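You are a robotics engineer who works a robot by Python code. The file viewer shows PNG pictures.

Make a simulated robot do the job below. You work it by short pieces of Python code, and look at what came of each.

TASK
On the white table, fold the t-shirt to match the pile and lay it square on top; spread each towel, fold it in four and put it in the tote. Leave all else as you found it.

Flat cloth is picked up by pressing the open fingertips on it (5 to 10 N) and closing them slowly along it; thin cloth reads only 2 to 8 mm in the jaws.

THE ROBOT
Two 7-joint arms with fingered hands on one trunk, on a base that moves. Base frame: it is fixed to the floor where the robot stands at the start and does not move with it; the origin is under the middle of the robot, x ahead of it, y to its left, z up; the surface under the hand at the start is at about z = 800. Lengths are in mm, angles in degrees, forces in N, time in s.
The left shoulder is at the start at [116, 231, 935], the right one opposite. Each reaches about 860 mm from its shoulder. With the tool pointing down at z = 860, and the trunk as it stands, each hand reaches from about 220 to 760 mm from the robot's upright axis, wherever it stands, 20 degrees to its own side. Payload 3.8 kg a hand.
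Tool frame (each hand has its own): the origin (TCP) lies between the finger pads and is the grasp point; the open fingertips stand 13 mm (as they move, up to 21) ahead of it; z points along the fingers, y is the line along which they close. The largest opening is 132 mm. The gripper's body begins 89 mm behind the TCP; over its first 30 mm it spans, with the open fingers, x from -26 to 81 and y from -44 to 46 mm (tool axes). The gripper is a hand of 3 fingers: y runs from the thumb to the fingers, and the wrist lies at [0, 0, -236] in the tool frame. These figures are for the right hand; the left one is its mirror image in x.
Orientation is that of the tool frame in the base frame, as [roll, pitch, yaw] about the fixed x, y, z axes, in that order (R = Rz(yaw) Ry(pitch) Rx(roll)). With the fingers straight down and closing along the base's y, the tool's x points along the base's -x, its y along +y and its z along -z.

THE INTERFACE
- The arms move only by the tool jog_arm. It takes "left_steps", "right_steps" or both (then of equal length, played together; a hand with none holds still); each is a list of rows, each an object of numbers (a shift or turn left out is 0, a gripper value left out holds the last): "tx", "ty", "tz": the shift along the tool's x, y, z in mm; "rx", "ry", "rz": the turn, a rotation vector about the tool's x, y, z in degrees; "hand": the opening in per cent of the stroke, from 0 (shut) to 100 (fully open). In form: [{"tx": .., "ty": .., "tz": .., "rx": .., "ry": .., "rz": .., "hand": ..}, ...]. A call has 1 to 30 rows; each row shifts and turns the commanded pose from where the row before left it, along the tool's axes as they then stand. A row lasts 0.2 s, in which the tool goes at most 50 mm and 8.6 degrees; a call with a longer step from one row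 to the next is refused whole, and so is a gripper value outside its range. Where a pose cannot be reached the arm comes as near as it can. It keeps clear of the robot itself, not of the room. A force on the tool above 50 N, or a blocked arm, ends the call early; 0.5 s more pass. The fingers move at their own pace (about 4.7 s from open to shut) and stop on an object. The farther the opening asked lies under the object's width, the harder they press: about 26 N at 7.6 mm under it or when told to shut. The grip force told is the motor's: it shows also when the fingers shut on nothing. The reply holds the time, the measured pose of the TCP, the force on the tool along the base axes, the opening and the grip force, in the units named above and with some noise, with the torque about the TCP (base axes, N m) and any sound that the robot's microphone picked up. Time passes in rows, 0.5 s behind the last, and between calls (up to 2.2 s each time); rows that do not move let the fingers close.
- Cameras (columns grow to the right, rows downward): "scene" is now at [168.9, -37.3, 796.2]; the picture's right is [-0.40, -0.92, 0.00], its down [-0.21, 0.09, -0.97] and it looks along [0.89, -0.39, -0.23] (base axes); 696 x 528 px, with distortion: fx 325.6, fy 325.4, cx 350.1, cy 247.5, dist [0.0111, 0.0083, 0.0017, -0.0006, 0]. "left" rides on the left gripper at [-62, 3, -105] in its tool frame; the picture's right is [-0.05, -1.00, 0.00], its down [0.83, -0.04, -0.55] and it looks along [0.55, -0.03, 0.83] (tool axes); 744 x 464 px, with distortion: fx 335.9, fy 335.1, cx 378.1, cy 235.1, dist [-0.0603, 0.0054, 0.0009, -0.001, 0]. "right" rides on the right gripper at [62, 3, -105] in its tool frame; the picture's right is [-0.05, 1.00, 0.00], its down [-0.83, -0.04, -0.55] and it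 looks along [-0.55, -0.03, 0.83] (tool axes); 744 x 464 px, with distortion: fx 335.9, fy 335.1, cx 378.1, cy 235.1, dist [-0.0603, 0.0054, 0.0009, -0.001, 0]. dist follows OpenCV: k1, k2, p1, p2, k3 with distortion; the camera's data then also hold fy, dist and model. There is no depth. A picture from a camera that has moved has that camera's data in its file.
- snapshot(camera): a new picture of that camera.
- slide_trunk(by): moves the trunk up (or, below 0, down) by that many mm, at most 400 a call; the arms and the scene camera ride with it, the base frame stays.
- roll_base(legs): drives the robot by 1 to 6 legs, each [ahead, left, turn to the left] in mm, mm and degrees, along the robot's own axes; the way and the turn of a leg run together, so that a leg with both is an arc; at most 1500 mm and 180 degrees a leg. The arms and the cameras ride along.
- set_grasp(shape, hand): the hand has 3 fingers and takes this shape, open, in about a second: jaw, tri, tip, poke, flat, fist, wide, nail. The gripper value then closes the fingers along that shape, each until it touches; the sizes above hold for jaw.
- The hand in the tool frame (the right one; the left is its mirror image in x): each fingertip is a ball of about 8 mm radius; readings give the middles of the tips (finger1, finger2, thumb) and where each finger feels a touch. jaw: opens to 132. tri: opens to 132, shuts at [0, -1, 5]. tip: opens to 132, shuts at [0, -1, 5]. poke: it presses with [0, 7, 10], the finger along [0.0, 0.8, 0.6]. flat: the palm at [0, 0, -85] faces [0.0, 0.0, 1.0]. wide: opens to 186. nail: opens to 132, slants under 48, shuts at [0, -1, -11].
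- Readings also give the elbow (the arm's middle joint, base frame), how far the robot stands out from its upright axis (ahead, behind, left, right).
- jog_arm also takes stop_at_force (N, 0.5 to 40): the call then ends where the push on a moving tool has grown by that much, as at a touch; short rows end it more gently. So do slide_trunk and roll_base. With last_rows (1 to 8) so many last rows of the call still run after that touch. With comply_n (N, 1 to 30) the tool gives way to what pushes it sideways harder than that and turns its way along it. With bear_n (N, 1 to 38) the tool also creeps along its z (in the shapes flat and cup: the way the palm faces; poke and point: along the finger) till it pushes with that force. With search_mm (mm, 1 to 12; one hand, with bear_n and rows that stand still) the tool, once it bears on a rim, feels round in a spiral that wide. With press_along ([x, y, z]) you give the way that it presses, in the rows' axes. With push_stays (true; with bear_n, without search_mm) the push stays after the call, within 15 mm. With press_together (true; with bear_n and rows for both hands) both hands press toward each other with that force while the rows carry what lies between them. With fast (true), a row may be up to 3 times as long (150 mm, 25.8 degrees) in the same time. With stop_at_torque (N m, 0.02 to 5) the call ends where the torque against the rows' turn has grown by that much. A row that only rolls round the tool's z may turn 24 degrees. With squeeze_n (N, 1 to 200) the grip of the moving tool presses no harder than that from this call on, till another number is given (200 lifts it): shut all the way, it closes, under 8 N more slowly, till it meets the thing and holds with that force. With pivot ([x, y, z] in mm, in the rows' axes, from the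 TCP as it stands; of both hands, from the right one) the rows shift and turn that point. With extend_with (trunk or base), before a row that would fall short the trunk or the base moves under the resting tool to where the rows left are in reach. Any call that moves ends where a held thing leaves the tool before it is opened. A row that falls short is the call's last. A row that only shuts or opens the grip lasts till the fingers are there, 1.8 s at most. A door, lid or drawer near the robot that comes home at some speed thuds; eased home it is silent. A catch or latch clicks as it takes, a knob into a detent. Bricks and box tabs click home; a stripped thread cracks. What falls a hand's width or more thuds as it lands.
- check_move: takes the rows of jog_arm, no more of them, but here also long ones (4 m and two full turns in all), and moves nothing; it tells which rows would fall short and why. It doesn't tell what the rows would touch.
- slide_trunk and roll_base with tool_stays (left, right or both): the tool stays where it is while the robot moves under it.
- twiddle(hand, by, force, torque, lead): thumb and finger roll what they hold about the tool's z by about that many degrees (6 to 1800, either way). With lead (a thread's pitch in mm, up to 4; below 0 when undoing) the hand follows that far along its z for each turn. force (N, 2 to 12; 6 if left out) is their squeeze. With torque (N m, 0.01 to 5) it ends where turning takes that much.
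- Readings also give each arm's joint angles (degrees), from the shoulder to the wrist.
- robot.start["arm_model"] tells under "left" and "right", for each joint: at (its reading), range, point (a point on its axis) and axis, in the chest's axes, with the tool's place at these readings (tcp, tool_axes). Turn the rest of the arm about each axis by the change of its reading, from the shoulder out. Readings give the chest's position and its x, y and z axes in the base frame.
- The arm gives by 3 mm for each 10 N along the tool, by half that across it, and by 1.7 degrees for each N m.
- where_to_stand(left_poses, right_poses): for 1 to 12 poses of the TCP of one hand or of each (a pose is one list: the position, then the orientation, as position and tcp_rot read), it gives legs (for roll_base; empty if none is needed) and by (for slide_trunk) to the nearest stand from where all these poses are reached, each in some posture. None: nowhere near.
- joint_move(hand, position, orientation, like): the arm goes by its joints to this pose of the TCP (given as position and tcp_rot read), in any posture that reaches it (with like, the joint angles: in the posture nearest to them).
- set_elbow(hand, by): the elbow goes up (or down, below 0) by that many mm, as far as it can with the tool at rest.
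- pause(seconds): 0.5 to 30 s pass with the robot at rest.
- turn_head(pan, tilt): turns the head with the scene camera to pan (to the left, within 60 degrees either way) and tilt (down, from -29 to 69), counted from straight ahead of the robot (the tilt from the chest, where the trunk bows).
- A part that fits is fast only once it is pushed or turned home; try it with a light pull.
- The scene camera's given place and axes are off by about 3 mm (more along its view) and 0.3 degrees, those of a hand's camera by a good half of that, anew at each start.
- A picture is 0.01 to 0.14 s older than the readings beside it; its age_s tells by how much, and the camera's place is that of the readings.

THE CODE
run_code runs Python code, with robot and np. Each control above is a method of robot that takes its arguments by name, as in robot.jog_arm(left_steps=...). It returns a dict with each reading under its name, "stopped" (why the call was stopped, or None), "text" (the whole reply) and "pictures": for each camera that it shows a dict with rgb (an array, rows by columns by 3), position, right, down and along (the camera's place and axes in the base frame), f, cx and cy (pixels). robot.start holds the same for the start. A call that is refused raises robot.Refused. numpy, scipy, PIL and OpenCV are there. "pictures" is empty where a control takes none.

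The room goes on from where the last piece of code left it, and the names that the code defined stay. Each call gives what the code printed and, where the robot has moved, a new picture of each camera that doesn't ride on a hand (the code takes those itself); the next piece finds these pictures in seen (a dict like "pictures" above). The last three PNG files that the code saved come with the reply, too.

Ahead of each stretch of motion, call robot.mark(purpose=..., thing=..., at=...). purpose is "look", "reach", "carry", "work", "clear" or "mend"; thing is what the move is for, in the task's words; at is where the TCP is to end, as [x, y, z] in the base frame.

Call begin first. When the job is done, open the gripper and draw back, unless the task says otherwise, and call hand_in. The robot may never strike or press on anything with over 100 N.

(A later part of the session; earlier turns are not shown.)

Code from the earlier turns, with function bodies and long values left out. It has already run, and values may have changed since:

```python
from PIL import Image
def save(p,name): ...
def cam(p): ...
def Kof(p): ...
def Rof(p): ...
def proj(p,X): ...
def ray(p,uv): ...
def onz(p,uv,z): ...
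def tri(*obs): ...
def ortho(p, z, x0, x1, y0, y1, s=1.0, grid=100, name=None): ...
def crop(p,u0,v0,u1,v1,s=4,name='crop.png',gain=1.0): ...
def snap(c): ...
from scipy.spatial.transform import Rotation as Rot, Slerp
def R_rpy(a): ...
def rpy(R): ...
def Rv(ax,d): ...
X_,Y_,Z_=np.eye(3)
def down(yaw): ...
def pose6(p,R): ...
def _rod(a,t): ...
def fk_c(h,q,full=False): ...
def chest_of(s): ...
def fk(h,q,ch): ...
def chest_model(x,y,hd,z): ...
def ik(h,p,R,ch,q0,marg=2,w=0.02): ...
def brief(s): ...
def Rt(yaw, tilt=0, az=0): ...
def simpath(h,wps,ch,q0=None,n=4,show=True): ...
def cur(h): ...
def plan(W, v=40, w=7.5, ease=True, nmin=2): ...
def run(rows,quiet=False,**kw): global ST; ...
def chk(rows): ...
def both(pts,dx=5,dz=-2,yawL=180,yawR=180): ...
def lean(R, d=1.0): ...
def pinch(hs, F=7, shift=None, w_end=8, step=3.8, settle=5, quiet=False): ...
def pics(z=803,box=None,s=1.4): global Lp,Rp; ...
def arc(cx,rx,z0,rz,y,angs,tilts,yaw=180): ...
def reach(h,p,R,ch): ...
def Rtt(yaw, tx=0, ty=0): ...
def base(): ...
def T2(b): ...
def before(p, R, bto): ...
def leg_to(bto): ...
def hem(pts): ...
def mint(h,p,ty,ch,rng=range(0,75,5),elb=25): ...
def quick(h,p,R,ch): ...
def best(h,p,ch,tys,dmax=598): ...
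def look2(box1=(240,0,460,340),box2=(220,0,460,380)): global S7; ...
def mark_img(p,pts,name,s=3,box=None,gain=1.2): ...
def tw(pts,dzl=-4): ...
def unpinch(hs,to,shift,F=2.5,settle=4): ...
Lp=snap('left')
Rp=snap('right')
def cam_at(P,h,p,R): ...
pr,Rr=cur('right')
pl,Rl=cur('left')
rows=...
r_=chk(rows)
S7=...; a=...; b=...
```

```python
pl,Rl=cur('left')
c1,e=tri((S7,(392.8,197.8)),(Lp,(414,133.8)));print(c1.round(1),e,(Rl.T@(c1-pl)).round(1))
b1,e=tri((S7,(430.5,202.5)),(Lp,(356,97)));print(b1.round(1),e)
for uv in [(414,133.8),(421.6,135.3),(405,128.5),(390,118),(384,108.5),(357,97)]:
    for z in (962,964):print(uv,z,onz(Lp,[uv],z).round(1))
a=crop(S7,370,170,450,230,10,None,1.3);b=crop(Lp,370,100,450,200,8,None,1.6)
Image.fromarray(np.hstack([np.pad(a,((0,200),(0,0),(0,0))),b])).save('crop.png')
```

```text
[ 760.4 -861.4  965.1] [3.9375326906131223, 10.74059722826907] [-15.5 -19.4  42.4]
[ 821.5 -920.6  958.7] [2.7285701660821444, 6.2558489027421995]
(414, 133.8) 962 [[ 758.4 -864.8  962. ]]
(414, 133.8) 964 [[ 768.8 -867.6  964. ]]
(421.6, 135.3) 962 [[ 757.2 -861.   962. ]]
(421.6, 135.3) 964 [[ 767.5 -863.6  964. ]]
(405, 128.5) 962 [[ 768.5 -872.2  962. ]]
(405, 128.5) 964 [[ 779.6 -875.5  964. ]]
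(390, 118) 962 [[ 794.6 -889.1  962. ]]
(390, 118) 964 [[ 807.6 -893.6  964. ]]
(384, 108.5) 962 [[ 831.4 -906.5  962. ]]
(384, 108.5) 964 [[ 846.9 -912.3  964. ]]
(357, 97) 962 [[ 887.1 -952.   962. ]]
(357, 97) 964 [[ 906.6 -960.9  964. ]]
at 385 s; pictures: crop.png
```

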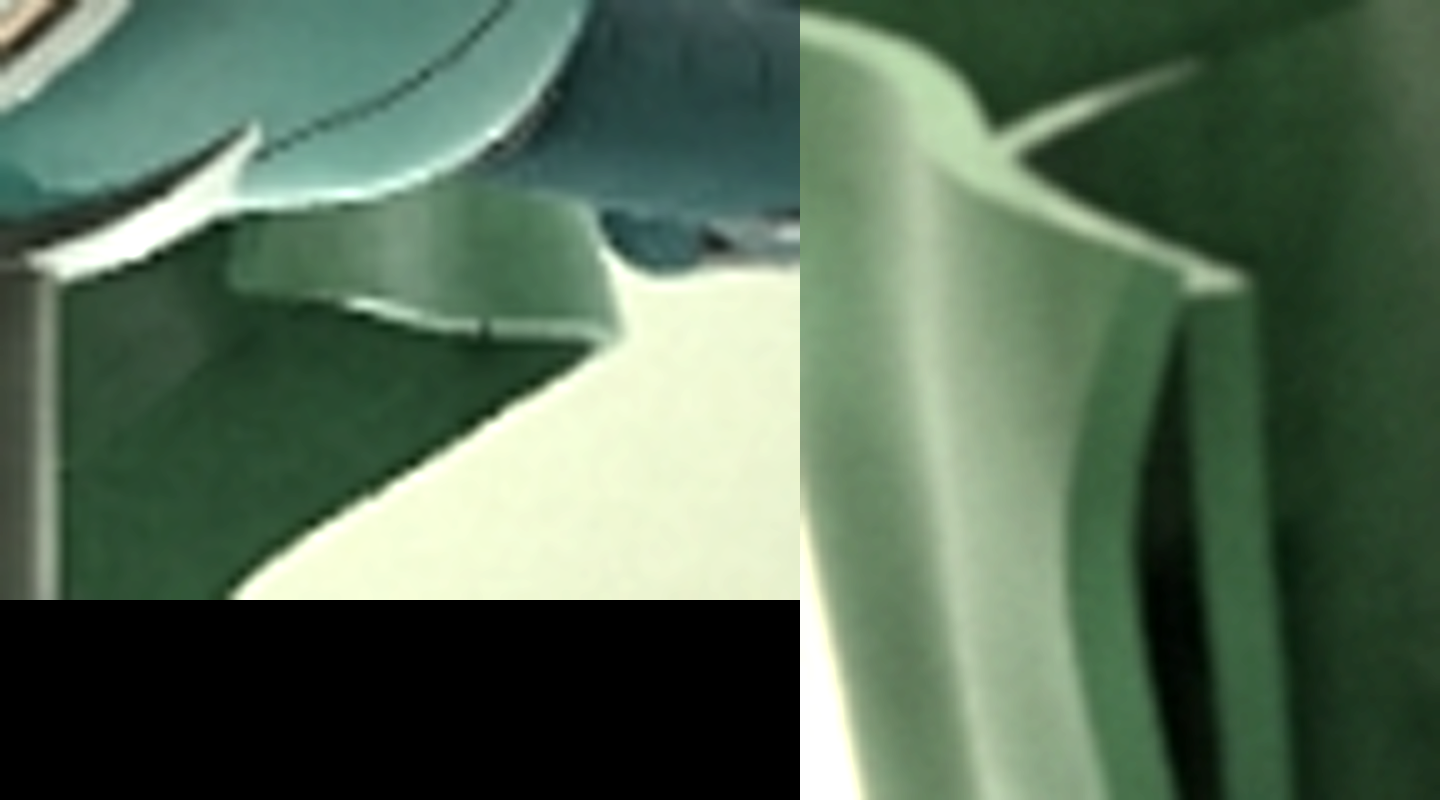

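```python
robot.mark(purpose='reach',thing='green towel',at=[765,-912,982])
run({'left':[{'tz':14,'ty':4,'tx':1},{'tz':18,'ty':6,'tx':1},{'tz':10,'ty':4.5},{'tz':4,'ty':7},{'tz':5,'ty':3}]})
pics();S7=snap('scene')
b=crop(Lp,370,60,570,280,4,'crop.png',1.5)
```

```text
t=386.9 stopped=None base=[177.1, -800.9, -0.2] chest=[214.7, -802.3, 1074.4] bow=26.8
 left: p=[753.5, -906.2, 981.4] rot=[-178.7, -84.1, -23.2] F=[-0.8, -1.0, -0.5] w=59.8 gf=0.0 q=[91.5, 31.1, -65.7, 116.0, -10.0, -80.0, -11.7]
 right: p=[804.6, -850.3, 1218.4] rot=[-177.5, -23.2, -30.0] F=[1.0, 0.6, -0.6] w=5.8 gf=25.9 q=[155.9, 24.7, -94.1, 27.9, 102.4, -104.3, 151.9]
left joints allow a turn about the tool's z of: [250.0, -170.0]
at 389 s; pictures: scene, hands.png, crop.png
```

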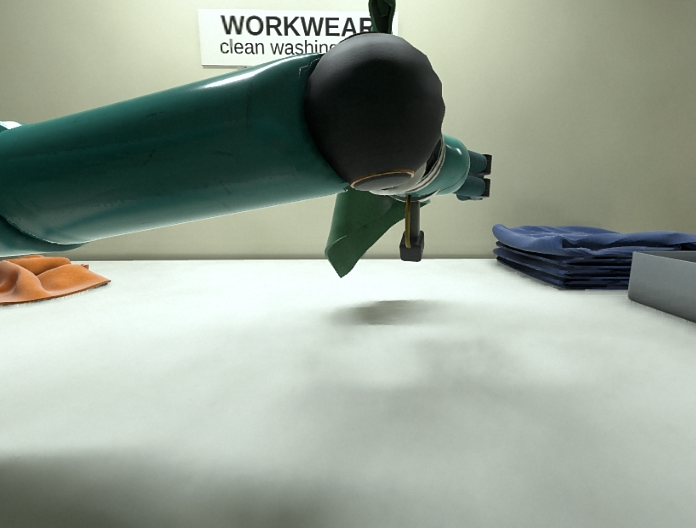

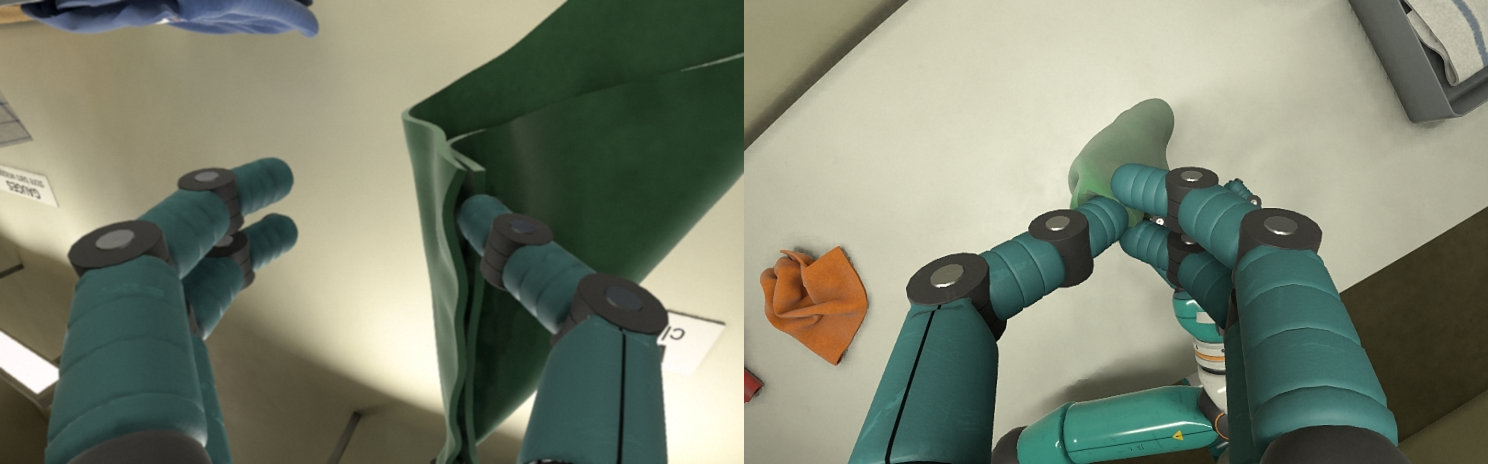

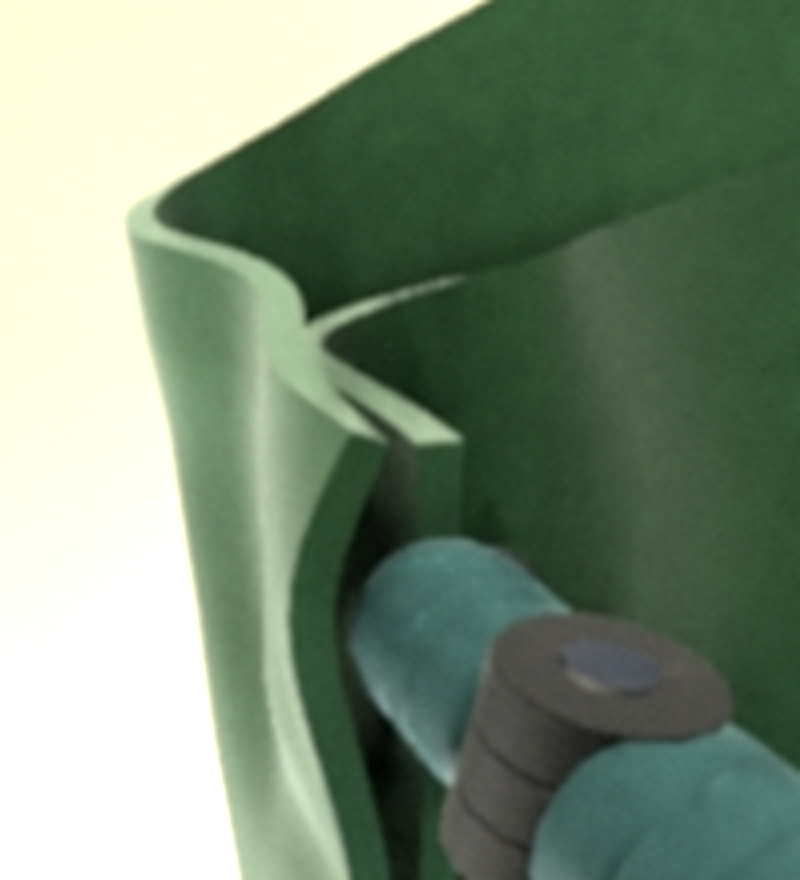

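```python
run({'left':[{'ty':6,'tx':7},{'ty':5,'tz':5,'tx':4},{'tz':7,'ty':3,'tx':-8},{'tz':7,'ty':2,'tx':-3}]})
pics();S7=snap('scene')
b=crop(Lp,370,60,570,280,4,'crop.png',1.5)
```

```text
t=389.7 stopped=None base=[177.1, -800.9, -0.2] chest=[215.0, -802.5, 1073.6] bow=26.8
 left: p=[765.0, -928.2, 979.7] rot=[-178.7, -84.1, -23.2] F=[-0.9, -0.9, -0.5] w=59.8 gf=0.0 q=[93.5, 28.0, -66.5, 110.6, -9.9, -78.4, -11.0]
 right: p=[804.7, -850.2, 1218.3] rot=[-177.5, -23.3, -30.0] F=[1.2, 0.5, -0.4] w=5.8 gf=25.9 q=[156.0, 24.5, -94.1, 27.5, 102.4, -104.4, 151.7]
left joints allow a turn about the tool's z of: [250.0, -170.0]
at 390 s; pictures: scene, hands.png, crop.png
```

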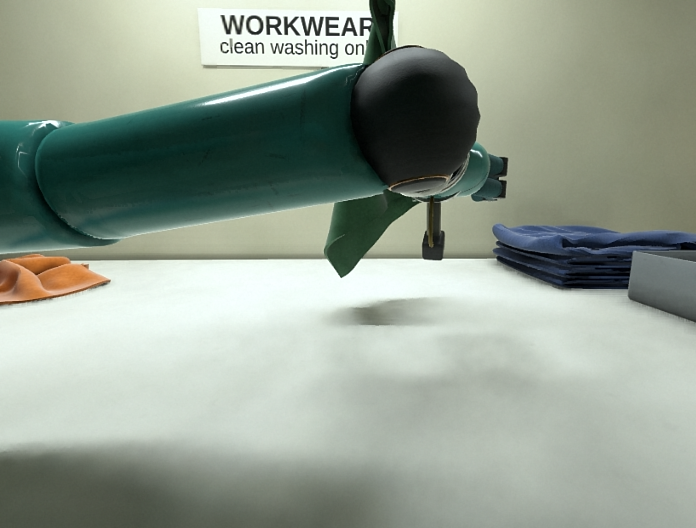

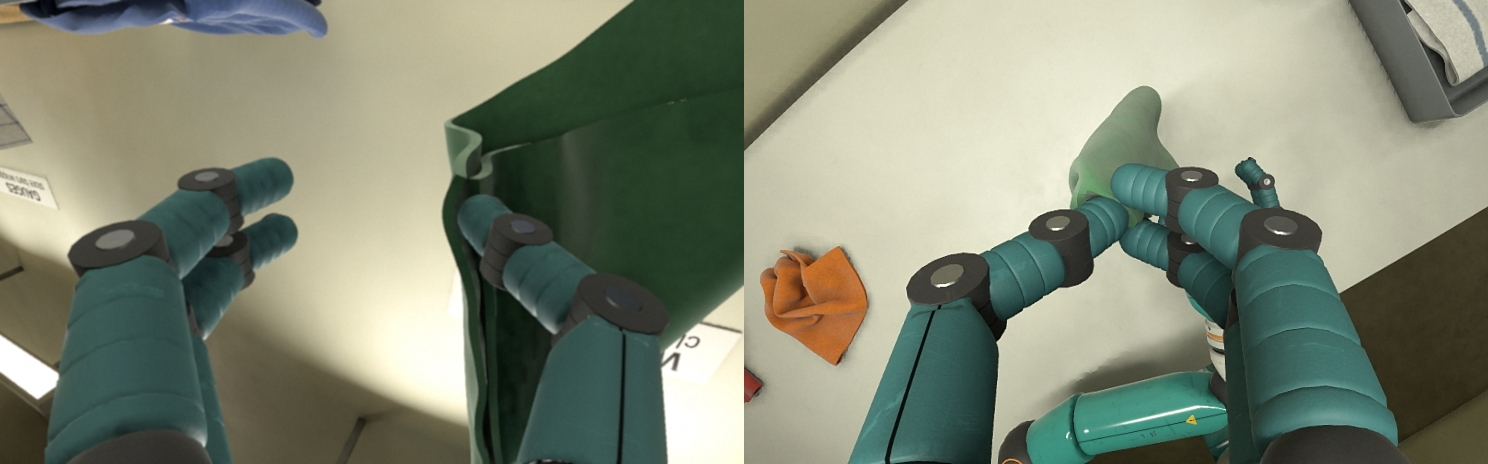

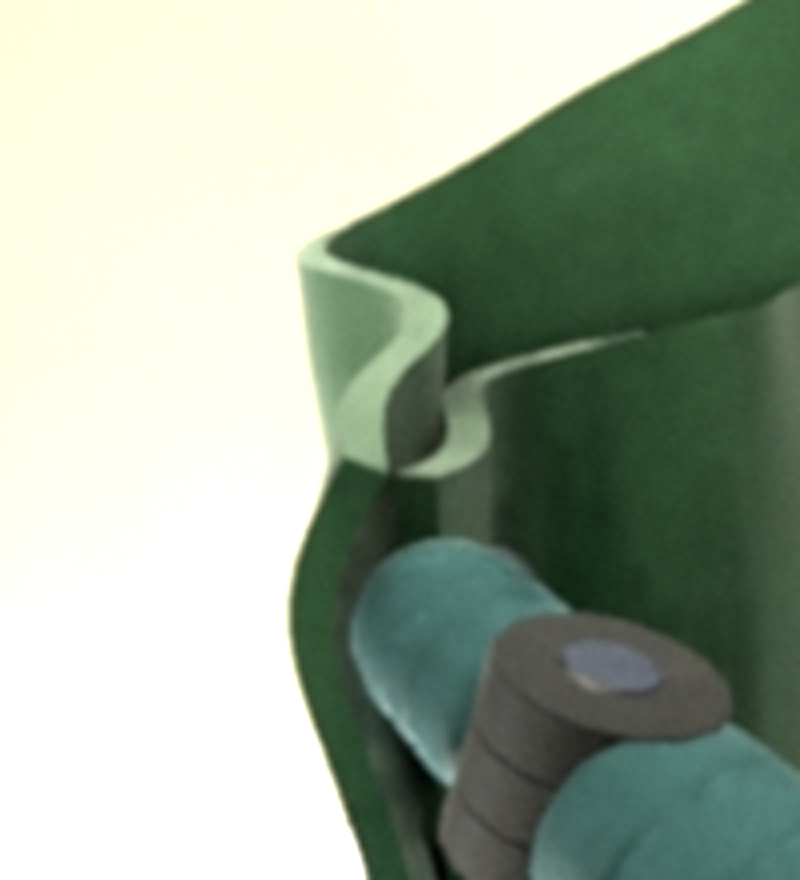

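```python
gs=np.linspace(45,0,13);w=np.maximum(gs*1.32,4)
rows=[{'hand':float(gs[i+1]),'ty':float(-(w[i]-w[i+1])/2-(1.5 if i<4 else 0)),'tz':(2.5 if i<4 else 0)} for i in range(8)]
run({'left':rows})
pics();S7=snap('scene')
b=crop(Lp,330,60,530,280,4,'crop.png',1.5)
```

```text
t=392.6 stopped=None base=[177.1, -800.9, -0.2] chest=[215.0, -802.4, 1073.6] bow=26.8
 left: p=[784.4, -907.2, 979.0] rot=[-179.1, -84.1, -22.8] F=[-0.7, -1.1, -0.6] w=18.2 gf=0.0 q=[92.5, 31.7, -65.3, 110.4, -9.0, -74.3, -11.0]
 right: p=[804.8, -850.1, 1218.2] rot=[-177.5, -23.2, -30.0] F=[1.2, 0.6, -0.4] w=5.6 gf=26.4 q=[156.0, 24.5, -94.1, 27.5, 102.4, -104.4, 151.7]
left joints allow a turn about the tool's z of: [250.0, -170.0]
at 394 s; pictures: scene, hands.png, crop.png
```

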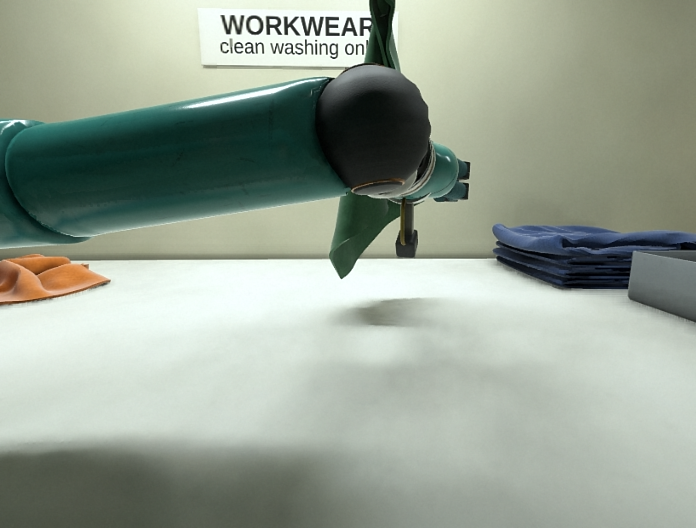

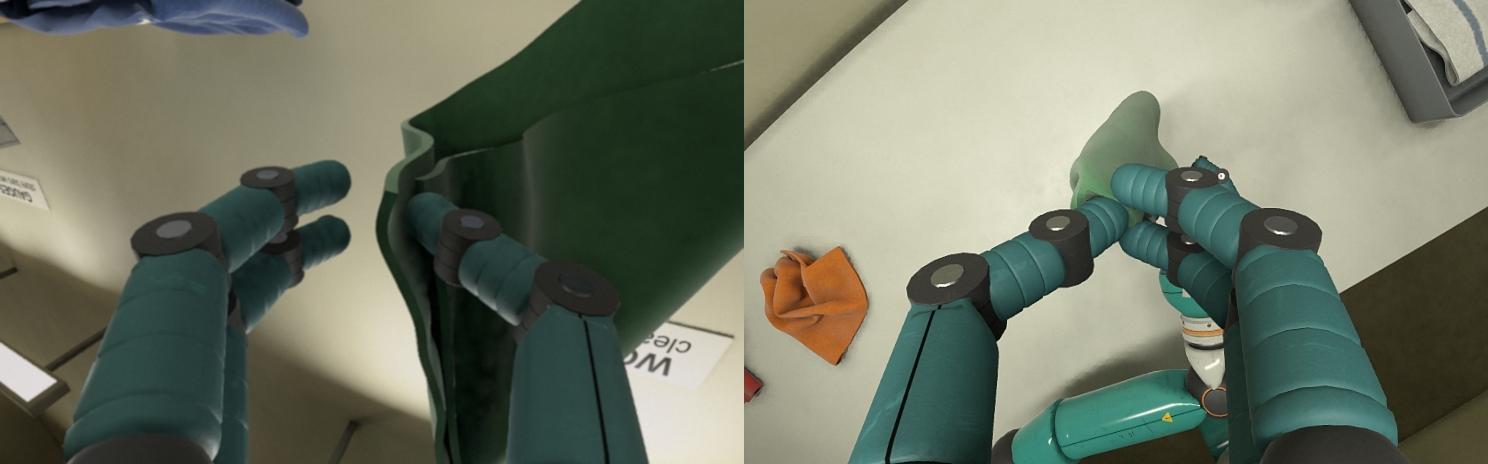

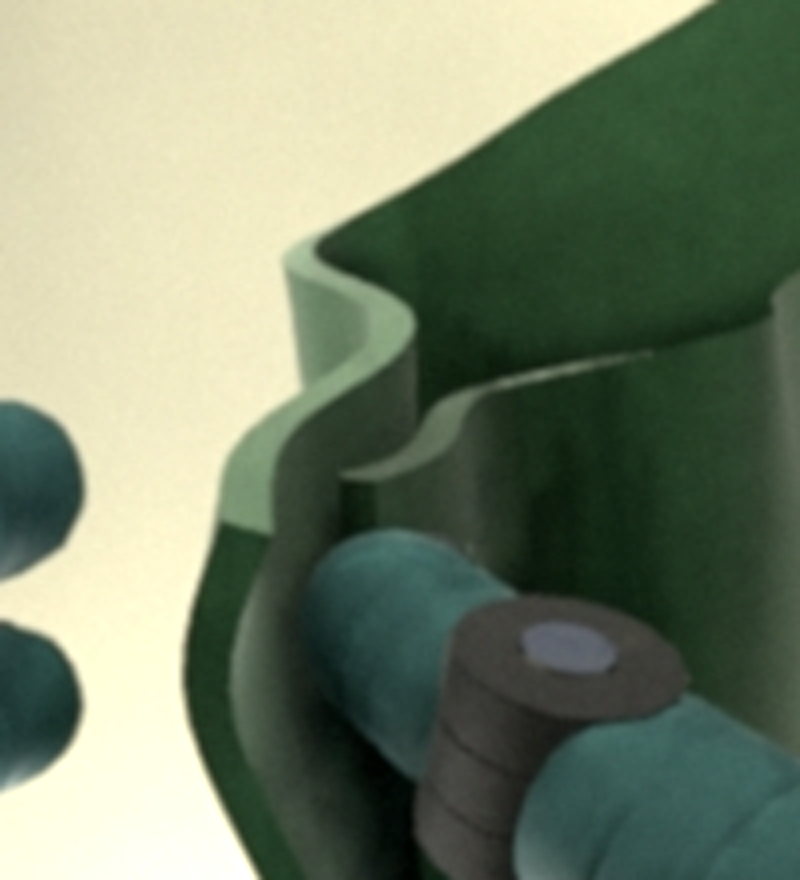

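```python
run({'left':[{'hand':9,'ty':-2.5},{'hand':4,'ty':-2.5},{'hand':0,'ty':-1},{},{},{}]})
pics();S7=snap('scene')
b=crop(Lp,290,60,490,280,4,'crop.png',1.5)
```

```text
t=395.5 stopped=None base=[177.1, -800.9, -0.2] chest=[215.0, -802.4, 1073.6] bow=26.8
 left: p=[786.5, -902.3, 978.7] rot=[-179.0, -84.1, -22.9] F=[-0.8, -1.0, -0.7] w=0.0 gf=24.9 q=[92.2, 32.6, -65.0, 110.8, -8.8, -73.8, -11.0]
 right: p=[804.8, -850.2, 1218.2] rot=[-177.5, -23.2, -30.0] F=[1.1, 0.4, -0.4] w=5.6 gf=26.3 q=[156.0, 24.5, -94.1, 27.5, 102.4, -104.4, 151.7]
left joints allow a turn about the tool's z of: [250.0, -170.0]
at 396 s; pictures: scene, hands.png, crop.png
```

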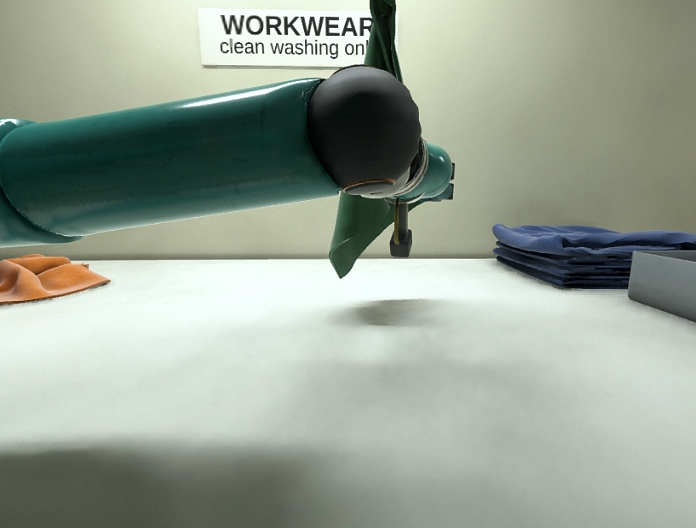

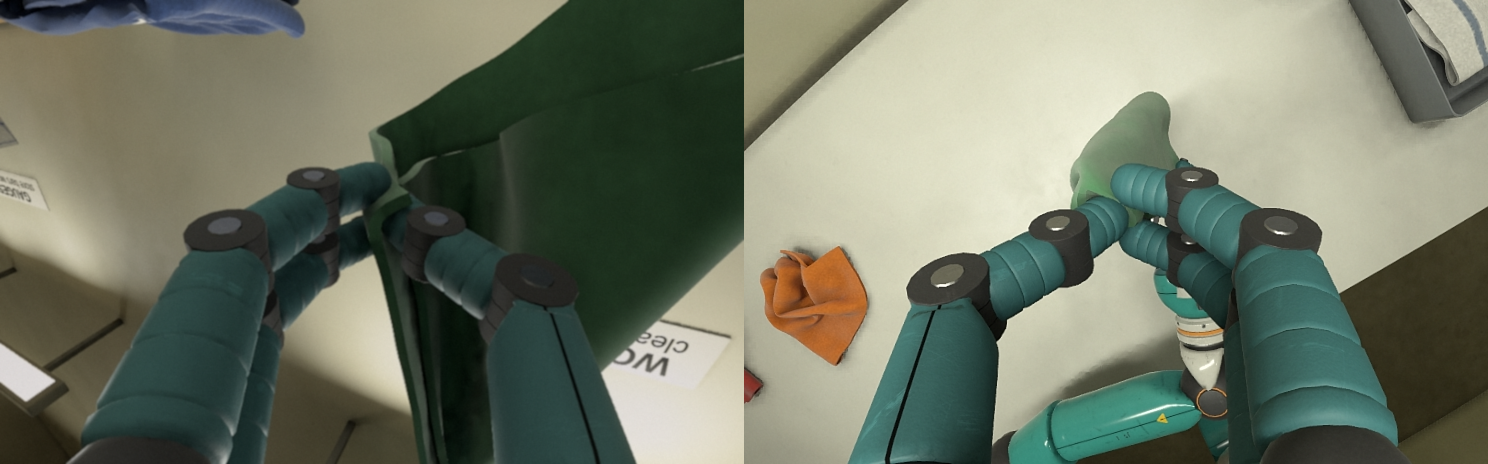

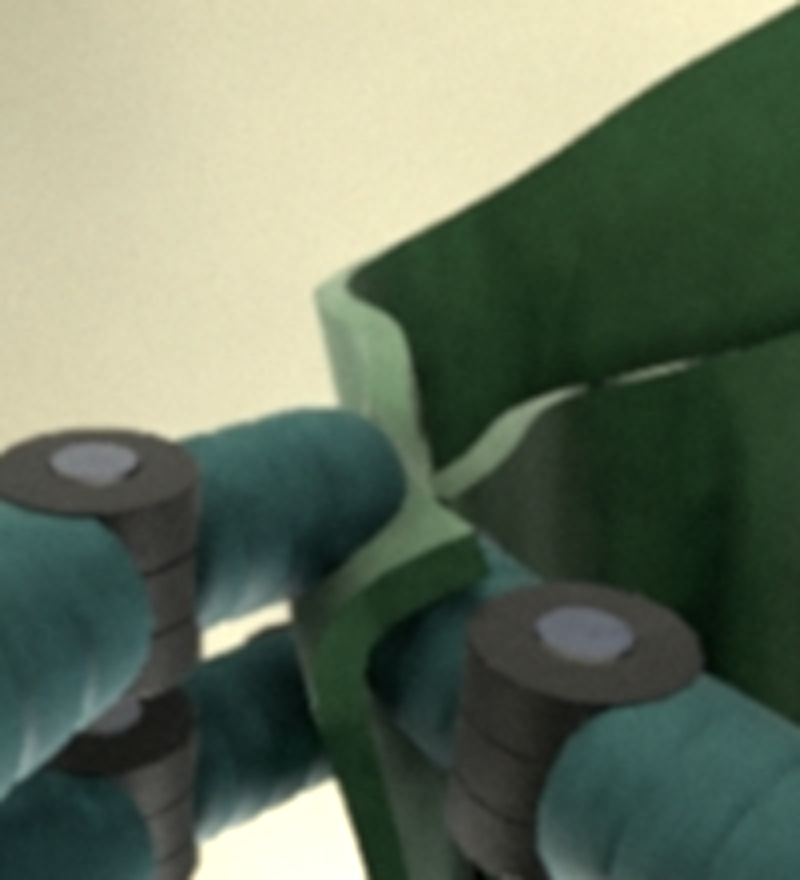

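```python
pr,Rr=cur('right');pl,Rl=cur('left')
def RL(az,pit): return Rv(Z_,90+az)@Rv(X_,pit)@Rt(180)
for yw,ty_ in [(-135,30),(-125,30),(-115,30),(-105,30),(-95,30)]:
    Rf=Rtt(yw,18,ty_)
    Sl=Slerp([0,1],Rot.from_matrix([Rr,Rf]))
    W={'left':[((742,-862,992),RL(-45,-80),None),((738,-762,1032),RL(-72,-65),None),((770,-702,1100),RL(-80,-45),None),((800,-684,1165),Rtt(180,16,-20),None)],
       'right':[((805,-853,1217),Sl(.1).as_matrix(),None),((805,-872,1208),Sl(.4).as_matrix(),None),((803,-897,1188),Sl(.75).as_matrix(),None),((800,-916,1165),Rf,None)]}
    rows=plan(W,v=25,w=6)
    print(yw);r_=chk(rows)
    if 'every row' in r_['text']:break
```

```text
-135
19 rows: every row is in reach
left fingertips at the last pose, as now bent (base frame): [[798.0, -674.0, 1155.0], [798.0, -697.0, 1162.0], [808.0, -685.0, 1162.0]]
right fingertips at the last pose, as now bent (base frame): [[804.0, -927.0, 1157.0], [788.0, -910.0, 1159.0], [803.0, -914.0, 1167.0]]
at 396 s; pictures: scene
```

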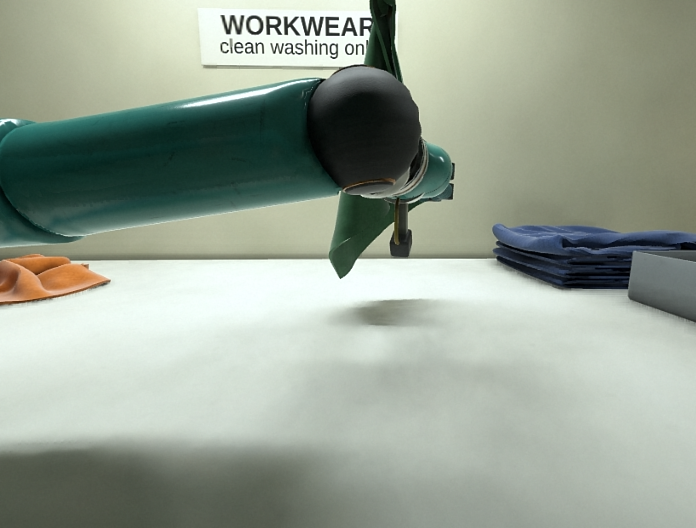

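```python
robot.mark(purpose='work',thing='green towel',at=[800,-684,1165])
run(rows)
pics();S7=snap('scene')
```

```text
t=401.1 stopped=None base=[177.1, -800.9, -0.2] chest=[214.8, -802.2, 1074.6] bow=26.7
 left: p=[800.0, -683.5, 1165.3] rot=[-164.1, -20.0, -89.6] F=[0.1, -1.6, -0.6] w=0.0 gf=25.8 q=[167.7, 52.0, -134.3, 64.0, -25.6, 71.1, 28.0]
 right: p=[800.2, -915.6, 1165.4] rot=[-146.9, 9.7, -47.2] F=[1.2, 1.9, 1.7] w=4.0 gf=25.9 q=[156.6, 62.5, -110.9, 70.0, 140.7, -68.4, 172.5]
left joints allow a turn about the tool's z of: [210.0, -140.0] | right joints allow a turn about the tool's z of: [0.0, -360.0]
at 403 s; pictures: scene, hands.png
```

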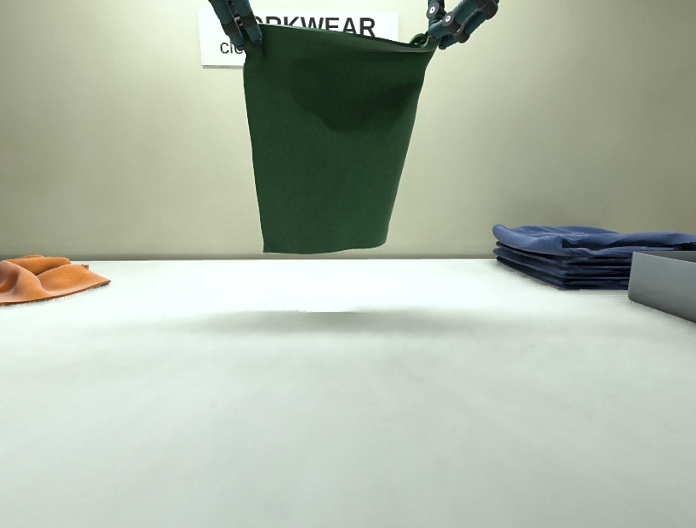

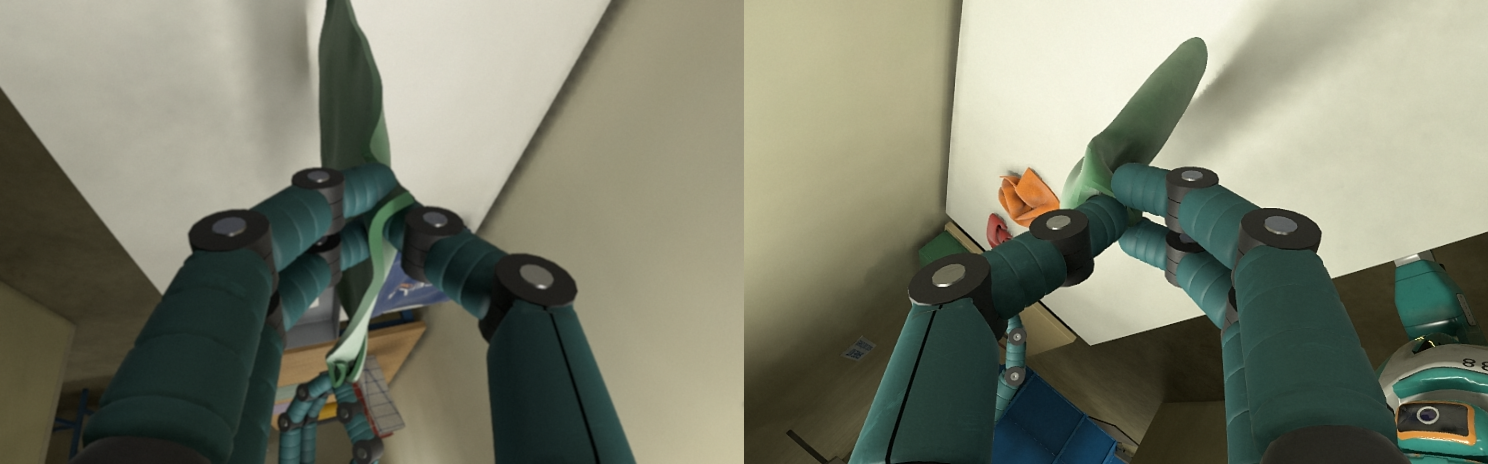

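```python
RLq=Rtt(180,6,-15);RRq=Rtt(-122,6,22)
P=[(710,-880,1150),(628,-950,1108),(650,-942,1065),(680,-885,1025),(700,-770,1012),(720,-680,1003)]
W={'left':[((x,y+118,z+(12 if i>0 else 0)),RLq,None) for i,(x,y,z) in enumerate(P)],'right':[((x,y-118,z),RRq,None) for x,y,z in P]}
rows=plan(W,v=32,w=6)
r_=chk(rows)
```

```text
20 rows: every row is in reach
left fingertips at the last pose, as now bent (base frame): [[719.0, -551.0, 1006.0], [717.0, -575.0, 1012.0], [728.0, -562.0, 1011.0]]
right fingertips at the last pose, as now bent (base frame): [[728.0, -809.0, 994.0], [707.0, -797.0, 996.0], [723.0, -795.0, 1003.0]]
at 403 s; pictures: scene
```

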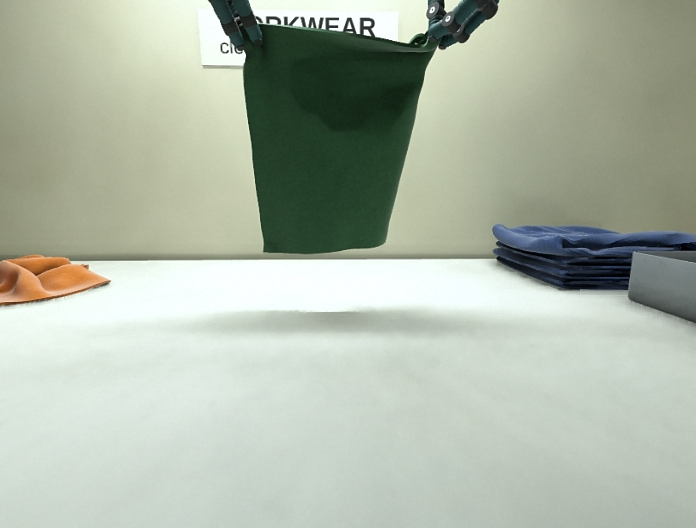

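```python
W={'left':[((x,y+116,z+(12 if i>0 else 0)),RLq,None) for i,(x,y,z) in enumerate(P)],'right':[((x,y-116,z),RRq,None) for x,y,z in P]}
rows=plan(W,v=30,w=6)
robot.mark(purpose='work',thing='green towel',at=[720,-564,1015])
run(rows)
pics();S7=snap('scene')
```

```text
t=407.6 stopped=None base=[177.1, -800.9, -0.2] chest=[214.8, -802.6, 1073.7] bow=26.8
 left: p=[720.7, -563.8, 1015.2] rot=[-174.1, -14.8, -90.2] F=[-0.1, -1.7, -0.2] w=0.0 gf=25.7 q=[138.5, 82.5, -97.2, 94.1, -59.4, 79.3, 39.1]
 right: p=[720.3, -796.0, 1002.2] rot=[-158.1, 6.8, -31.9] F=[1.3, 2.2, 1.7] w=3.8 gf=26.9 q=[154.3, 49.8, -117.9, 89.8, 140.6, -52.3, 172.5]
left joints allow a turn about the tool's z of: [210.0, -140.0] | right joints allow a turn about the tool's z of: [10.0, -360.0]
at 408 s; pictures: scene, hands.png
```

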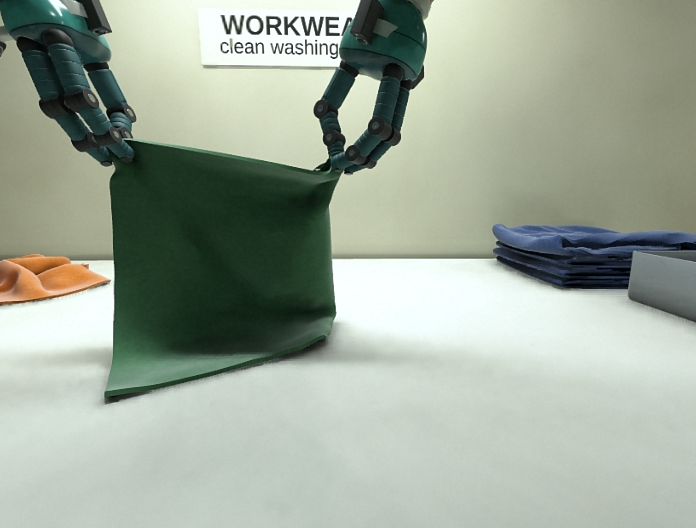

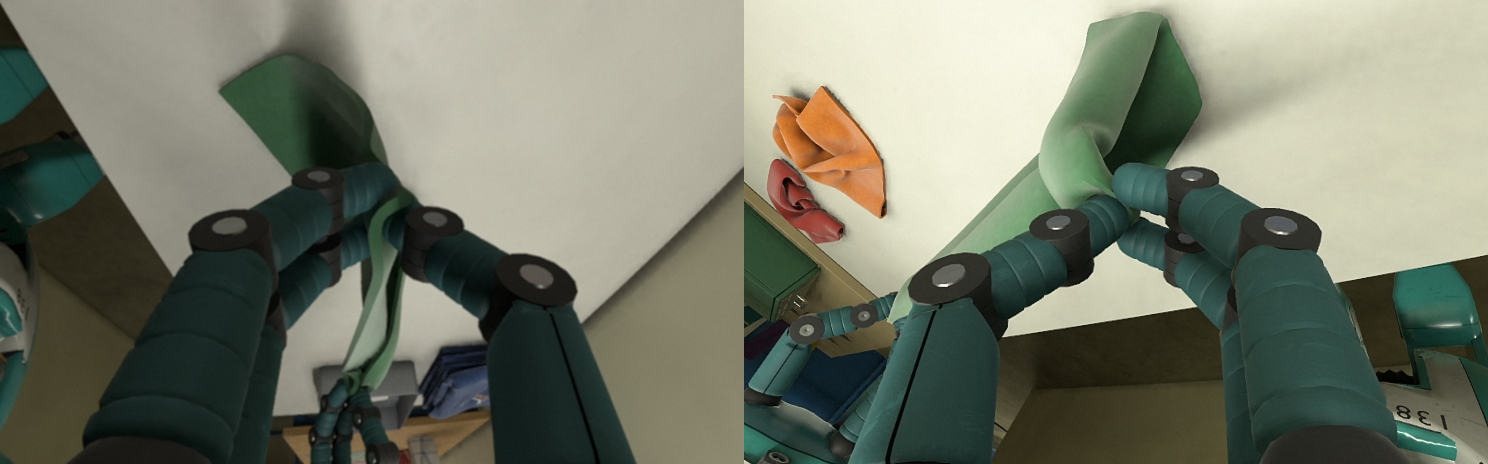

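```python
print(onz(Rp,[(346,24),(380,16),(418,14),(426,20),(440,60),(457,105),(424,166)],803).round())
print(onz(Lp,[(219,91),(275,55),(296,54),(335,72),(365,100),(385,160)],803).round())
print(onz(S7,[(105,402),(220,374),(300,352),(327,340),(336,320)],802).round())
a=crop(Rp,260,0,500,240,4,None,1.1);b=crop(S7,240,130,400,370,4,None,1.8)
Image.fromarray(np.hstack([a,b])).save('crop.png')
print(Rp['position'])
```

```text
[[ 805. -727.  803.]
 [ 792. -755.  803.]
 [ 776. -782.  803.]
 [ 769. -785.  803.]
 [ 738. -779.  803.]
 [ 700. -773.  803.]
 [ 663. -715.  803.]]
[[ 603. -617.  803.]
 [ 656. -586.  803.]
 [ 673. -584.  803.]
 [ 705. -598.  803.]
 [ 732. -623.  803.]
 [ 756. -691.  803.]]
[[ 609. -607.  802.]
 [ 650. -683.  802.]
 [ 694. -751.  802.]
 [ 724. -778.  802.]
 [ 789. -786.  802.]]
[ 759.  -870.4 1090.2]
at 408 s; pictures: crop.png
```

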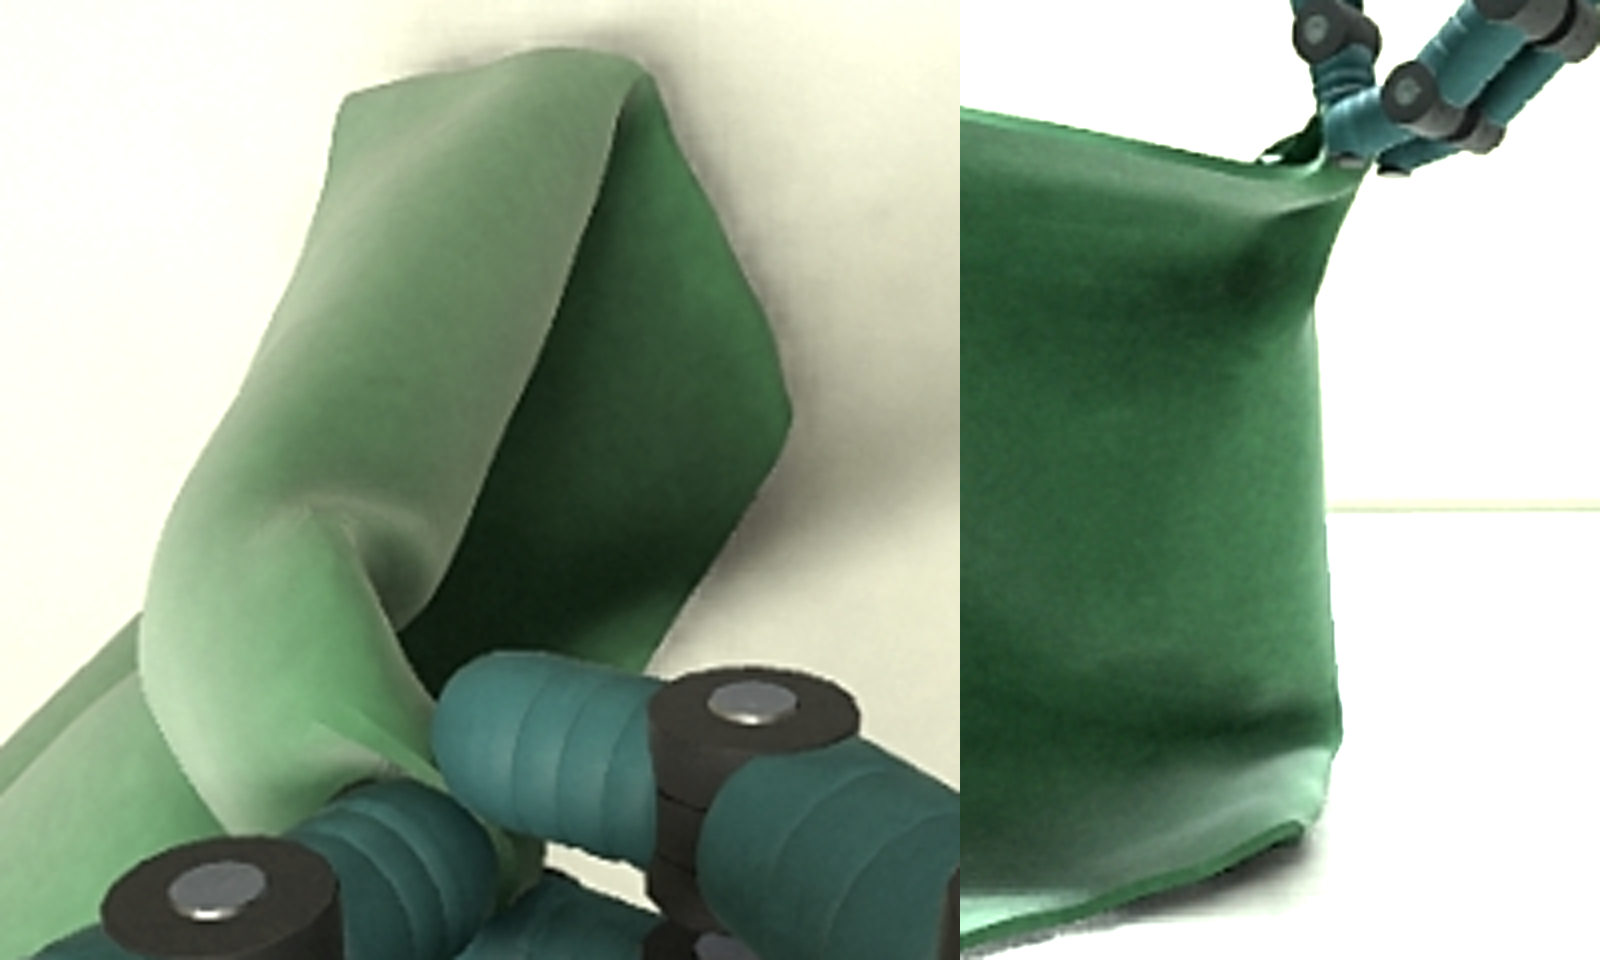

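```python
pr,Rr=cur('right');pl,Rl=cur('left')
robot.mark(purpose='mend',thing='green towel',at=[730,-930,1060])
rows=plan({'right':[(pr+[0,-25,25],Rr,None),((730,-930,1060),Rtt(-50,6,25),None)]},v=35,w=8)
rows['right']=[{'hand':22},{},{},{}]+rows['right']
r_=chk(rows)
if 'every row' in r_['text']:
    run(rows)
    pics();S7=snap('scene')
```

```text
15 rows: every row is in reach
right fingertips at the last pose, as now bent (base frame): [[744.0, -927.0, 1059.0], [726.0, -940.0, 1049.0], [728.0, -927.0, 1060.0]]
t=412.0 stopped=None base=[177.1, -800.9, -0.2] chest=[214.7, -802.5, 1074.1] bow=26.8
 left: p=[720.7, -563.5, 1015.1] rot=[-174.0, -14.7, -90.2] F=[0.0, -0.9, -0.5] w=0.0 gf=26.1 q=[138.4, 82.5, -97.3, 94.1, -59.5, 79.2, 39.1]
 right: p=[730.5, -930.2, 1060.0] rot=[-164.0, -20.2, 35.7] F=[1.1, 1.3, 1.7] w=29.0 gf=0.1 q=[144.9, 71.5, -100.2, 89.5, 131.5, -71.1, 94.2]
right joints allow a turn about the tool's z of: [90.0, -280.0]
at 412 s; pictures: scene, hands.png
```

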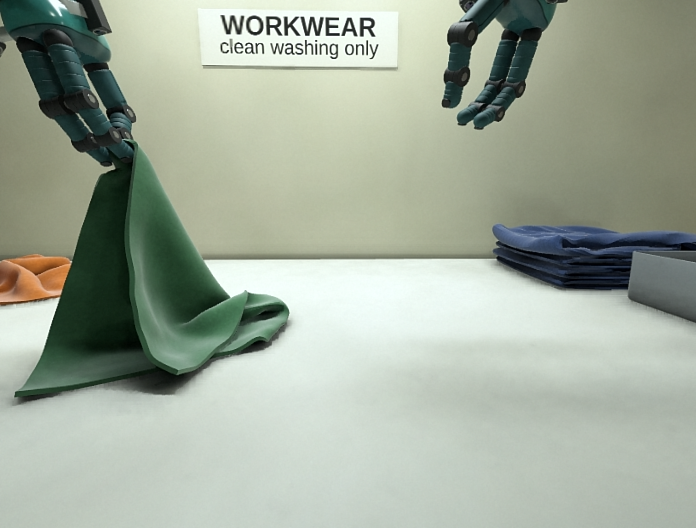

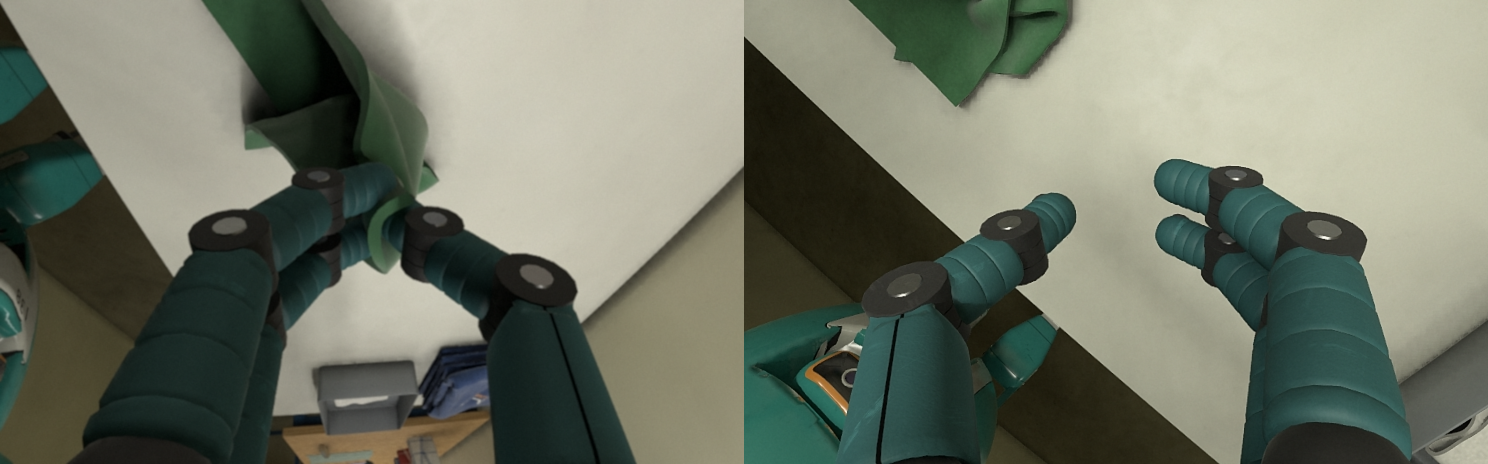

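```python
print(tri((S7,(178,374)),(Rp,(214,106))))
print(onz(Rp,[(214,106),(168,62),(150,57),(245,72),(262,25),(283,77)],803).round())
print(onz(S7,[(178,374),(152,362),(205,362),(15,395)],803).round())
a=crop(S7,90,250,310,410,5,None,1.6);b=crop(Rp,90,0,340,130,4,None,1.6)
Image.fromarray(np.vstack([a,np.pad(b,((0,0),(0,100),(0,0)))])).save('crop.png')
ortho(Rp,803,520,850,-820,-500,s=2.5,grid=50,name='oR.png');ortho(Lp,803,520,850,-820,-500,s=2.5,grid=50,name='oL.png')
```

```text
(array([ 620.2, -660.6,  819.2]), [0.5656126779115688, 0.41989025684373404])
[[ 614. -648.  803.]
 [ 618. -557.  803.]
 [ 606. -527.  803.]
 [ 674. -665.  803.]
 [ 730. -655.  803.]
 [ 699. -712.  803.]]
[[ 650. -644.  803.]
 [ 674. -606.  803.]
 [ 672. -659.  803.]
 [ 622. -526.  803.]]
at 412 s; pictures: crop.png, oR.png, oL.png
```

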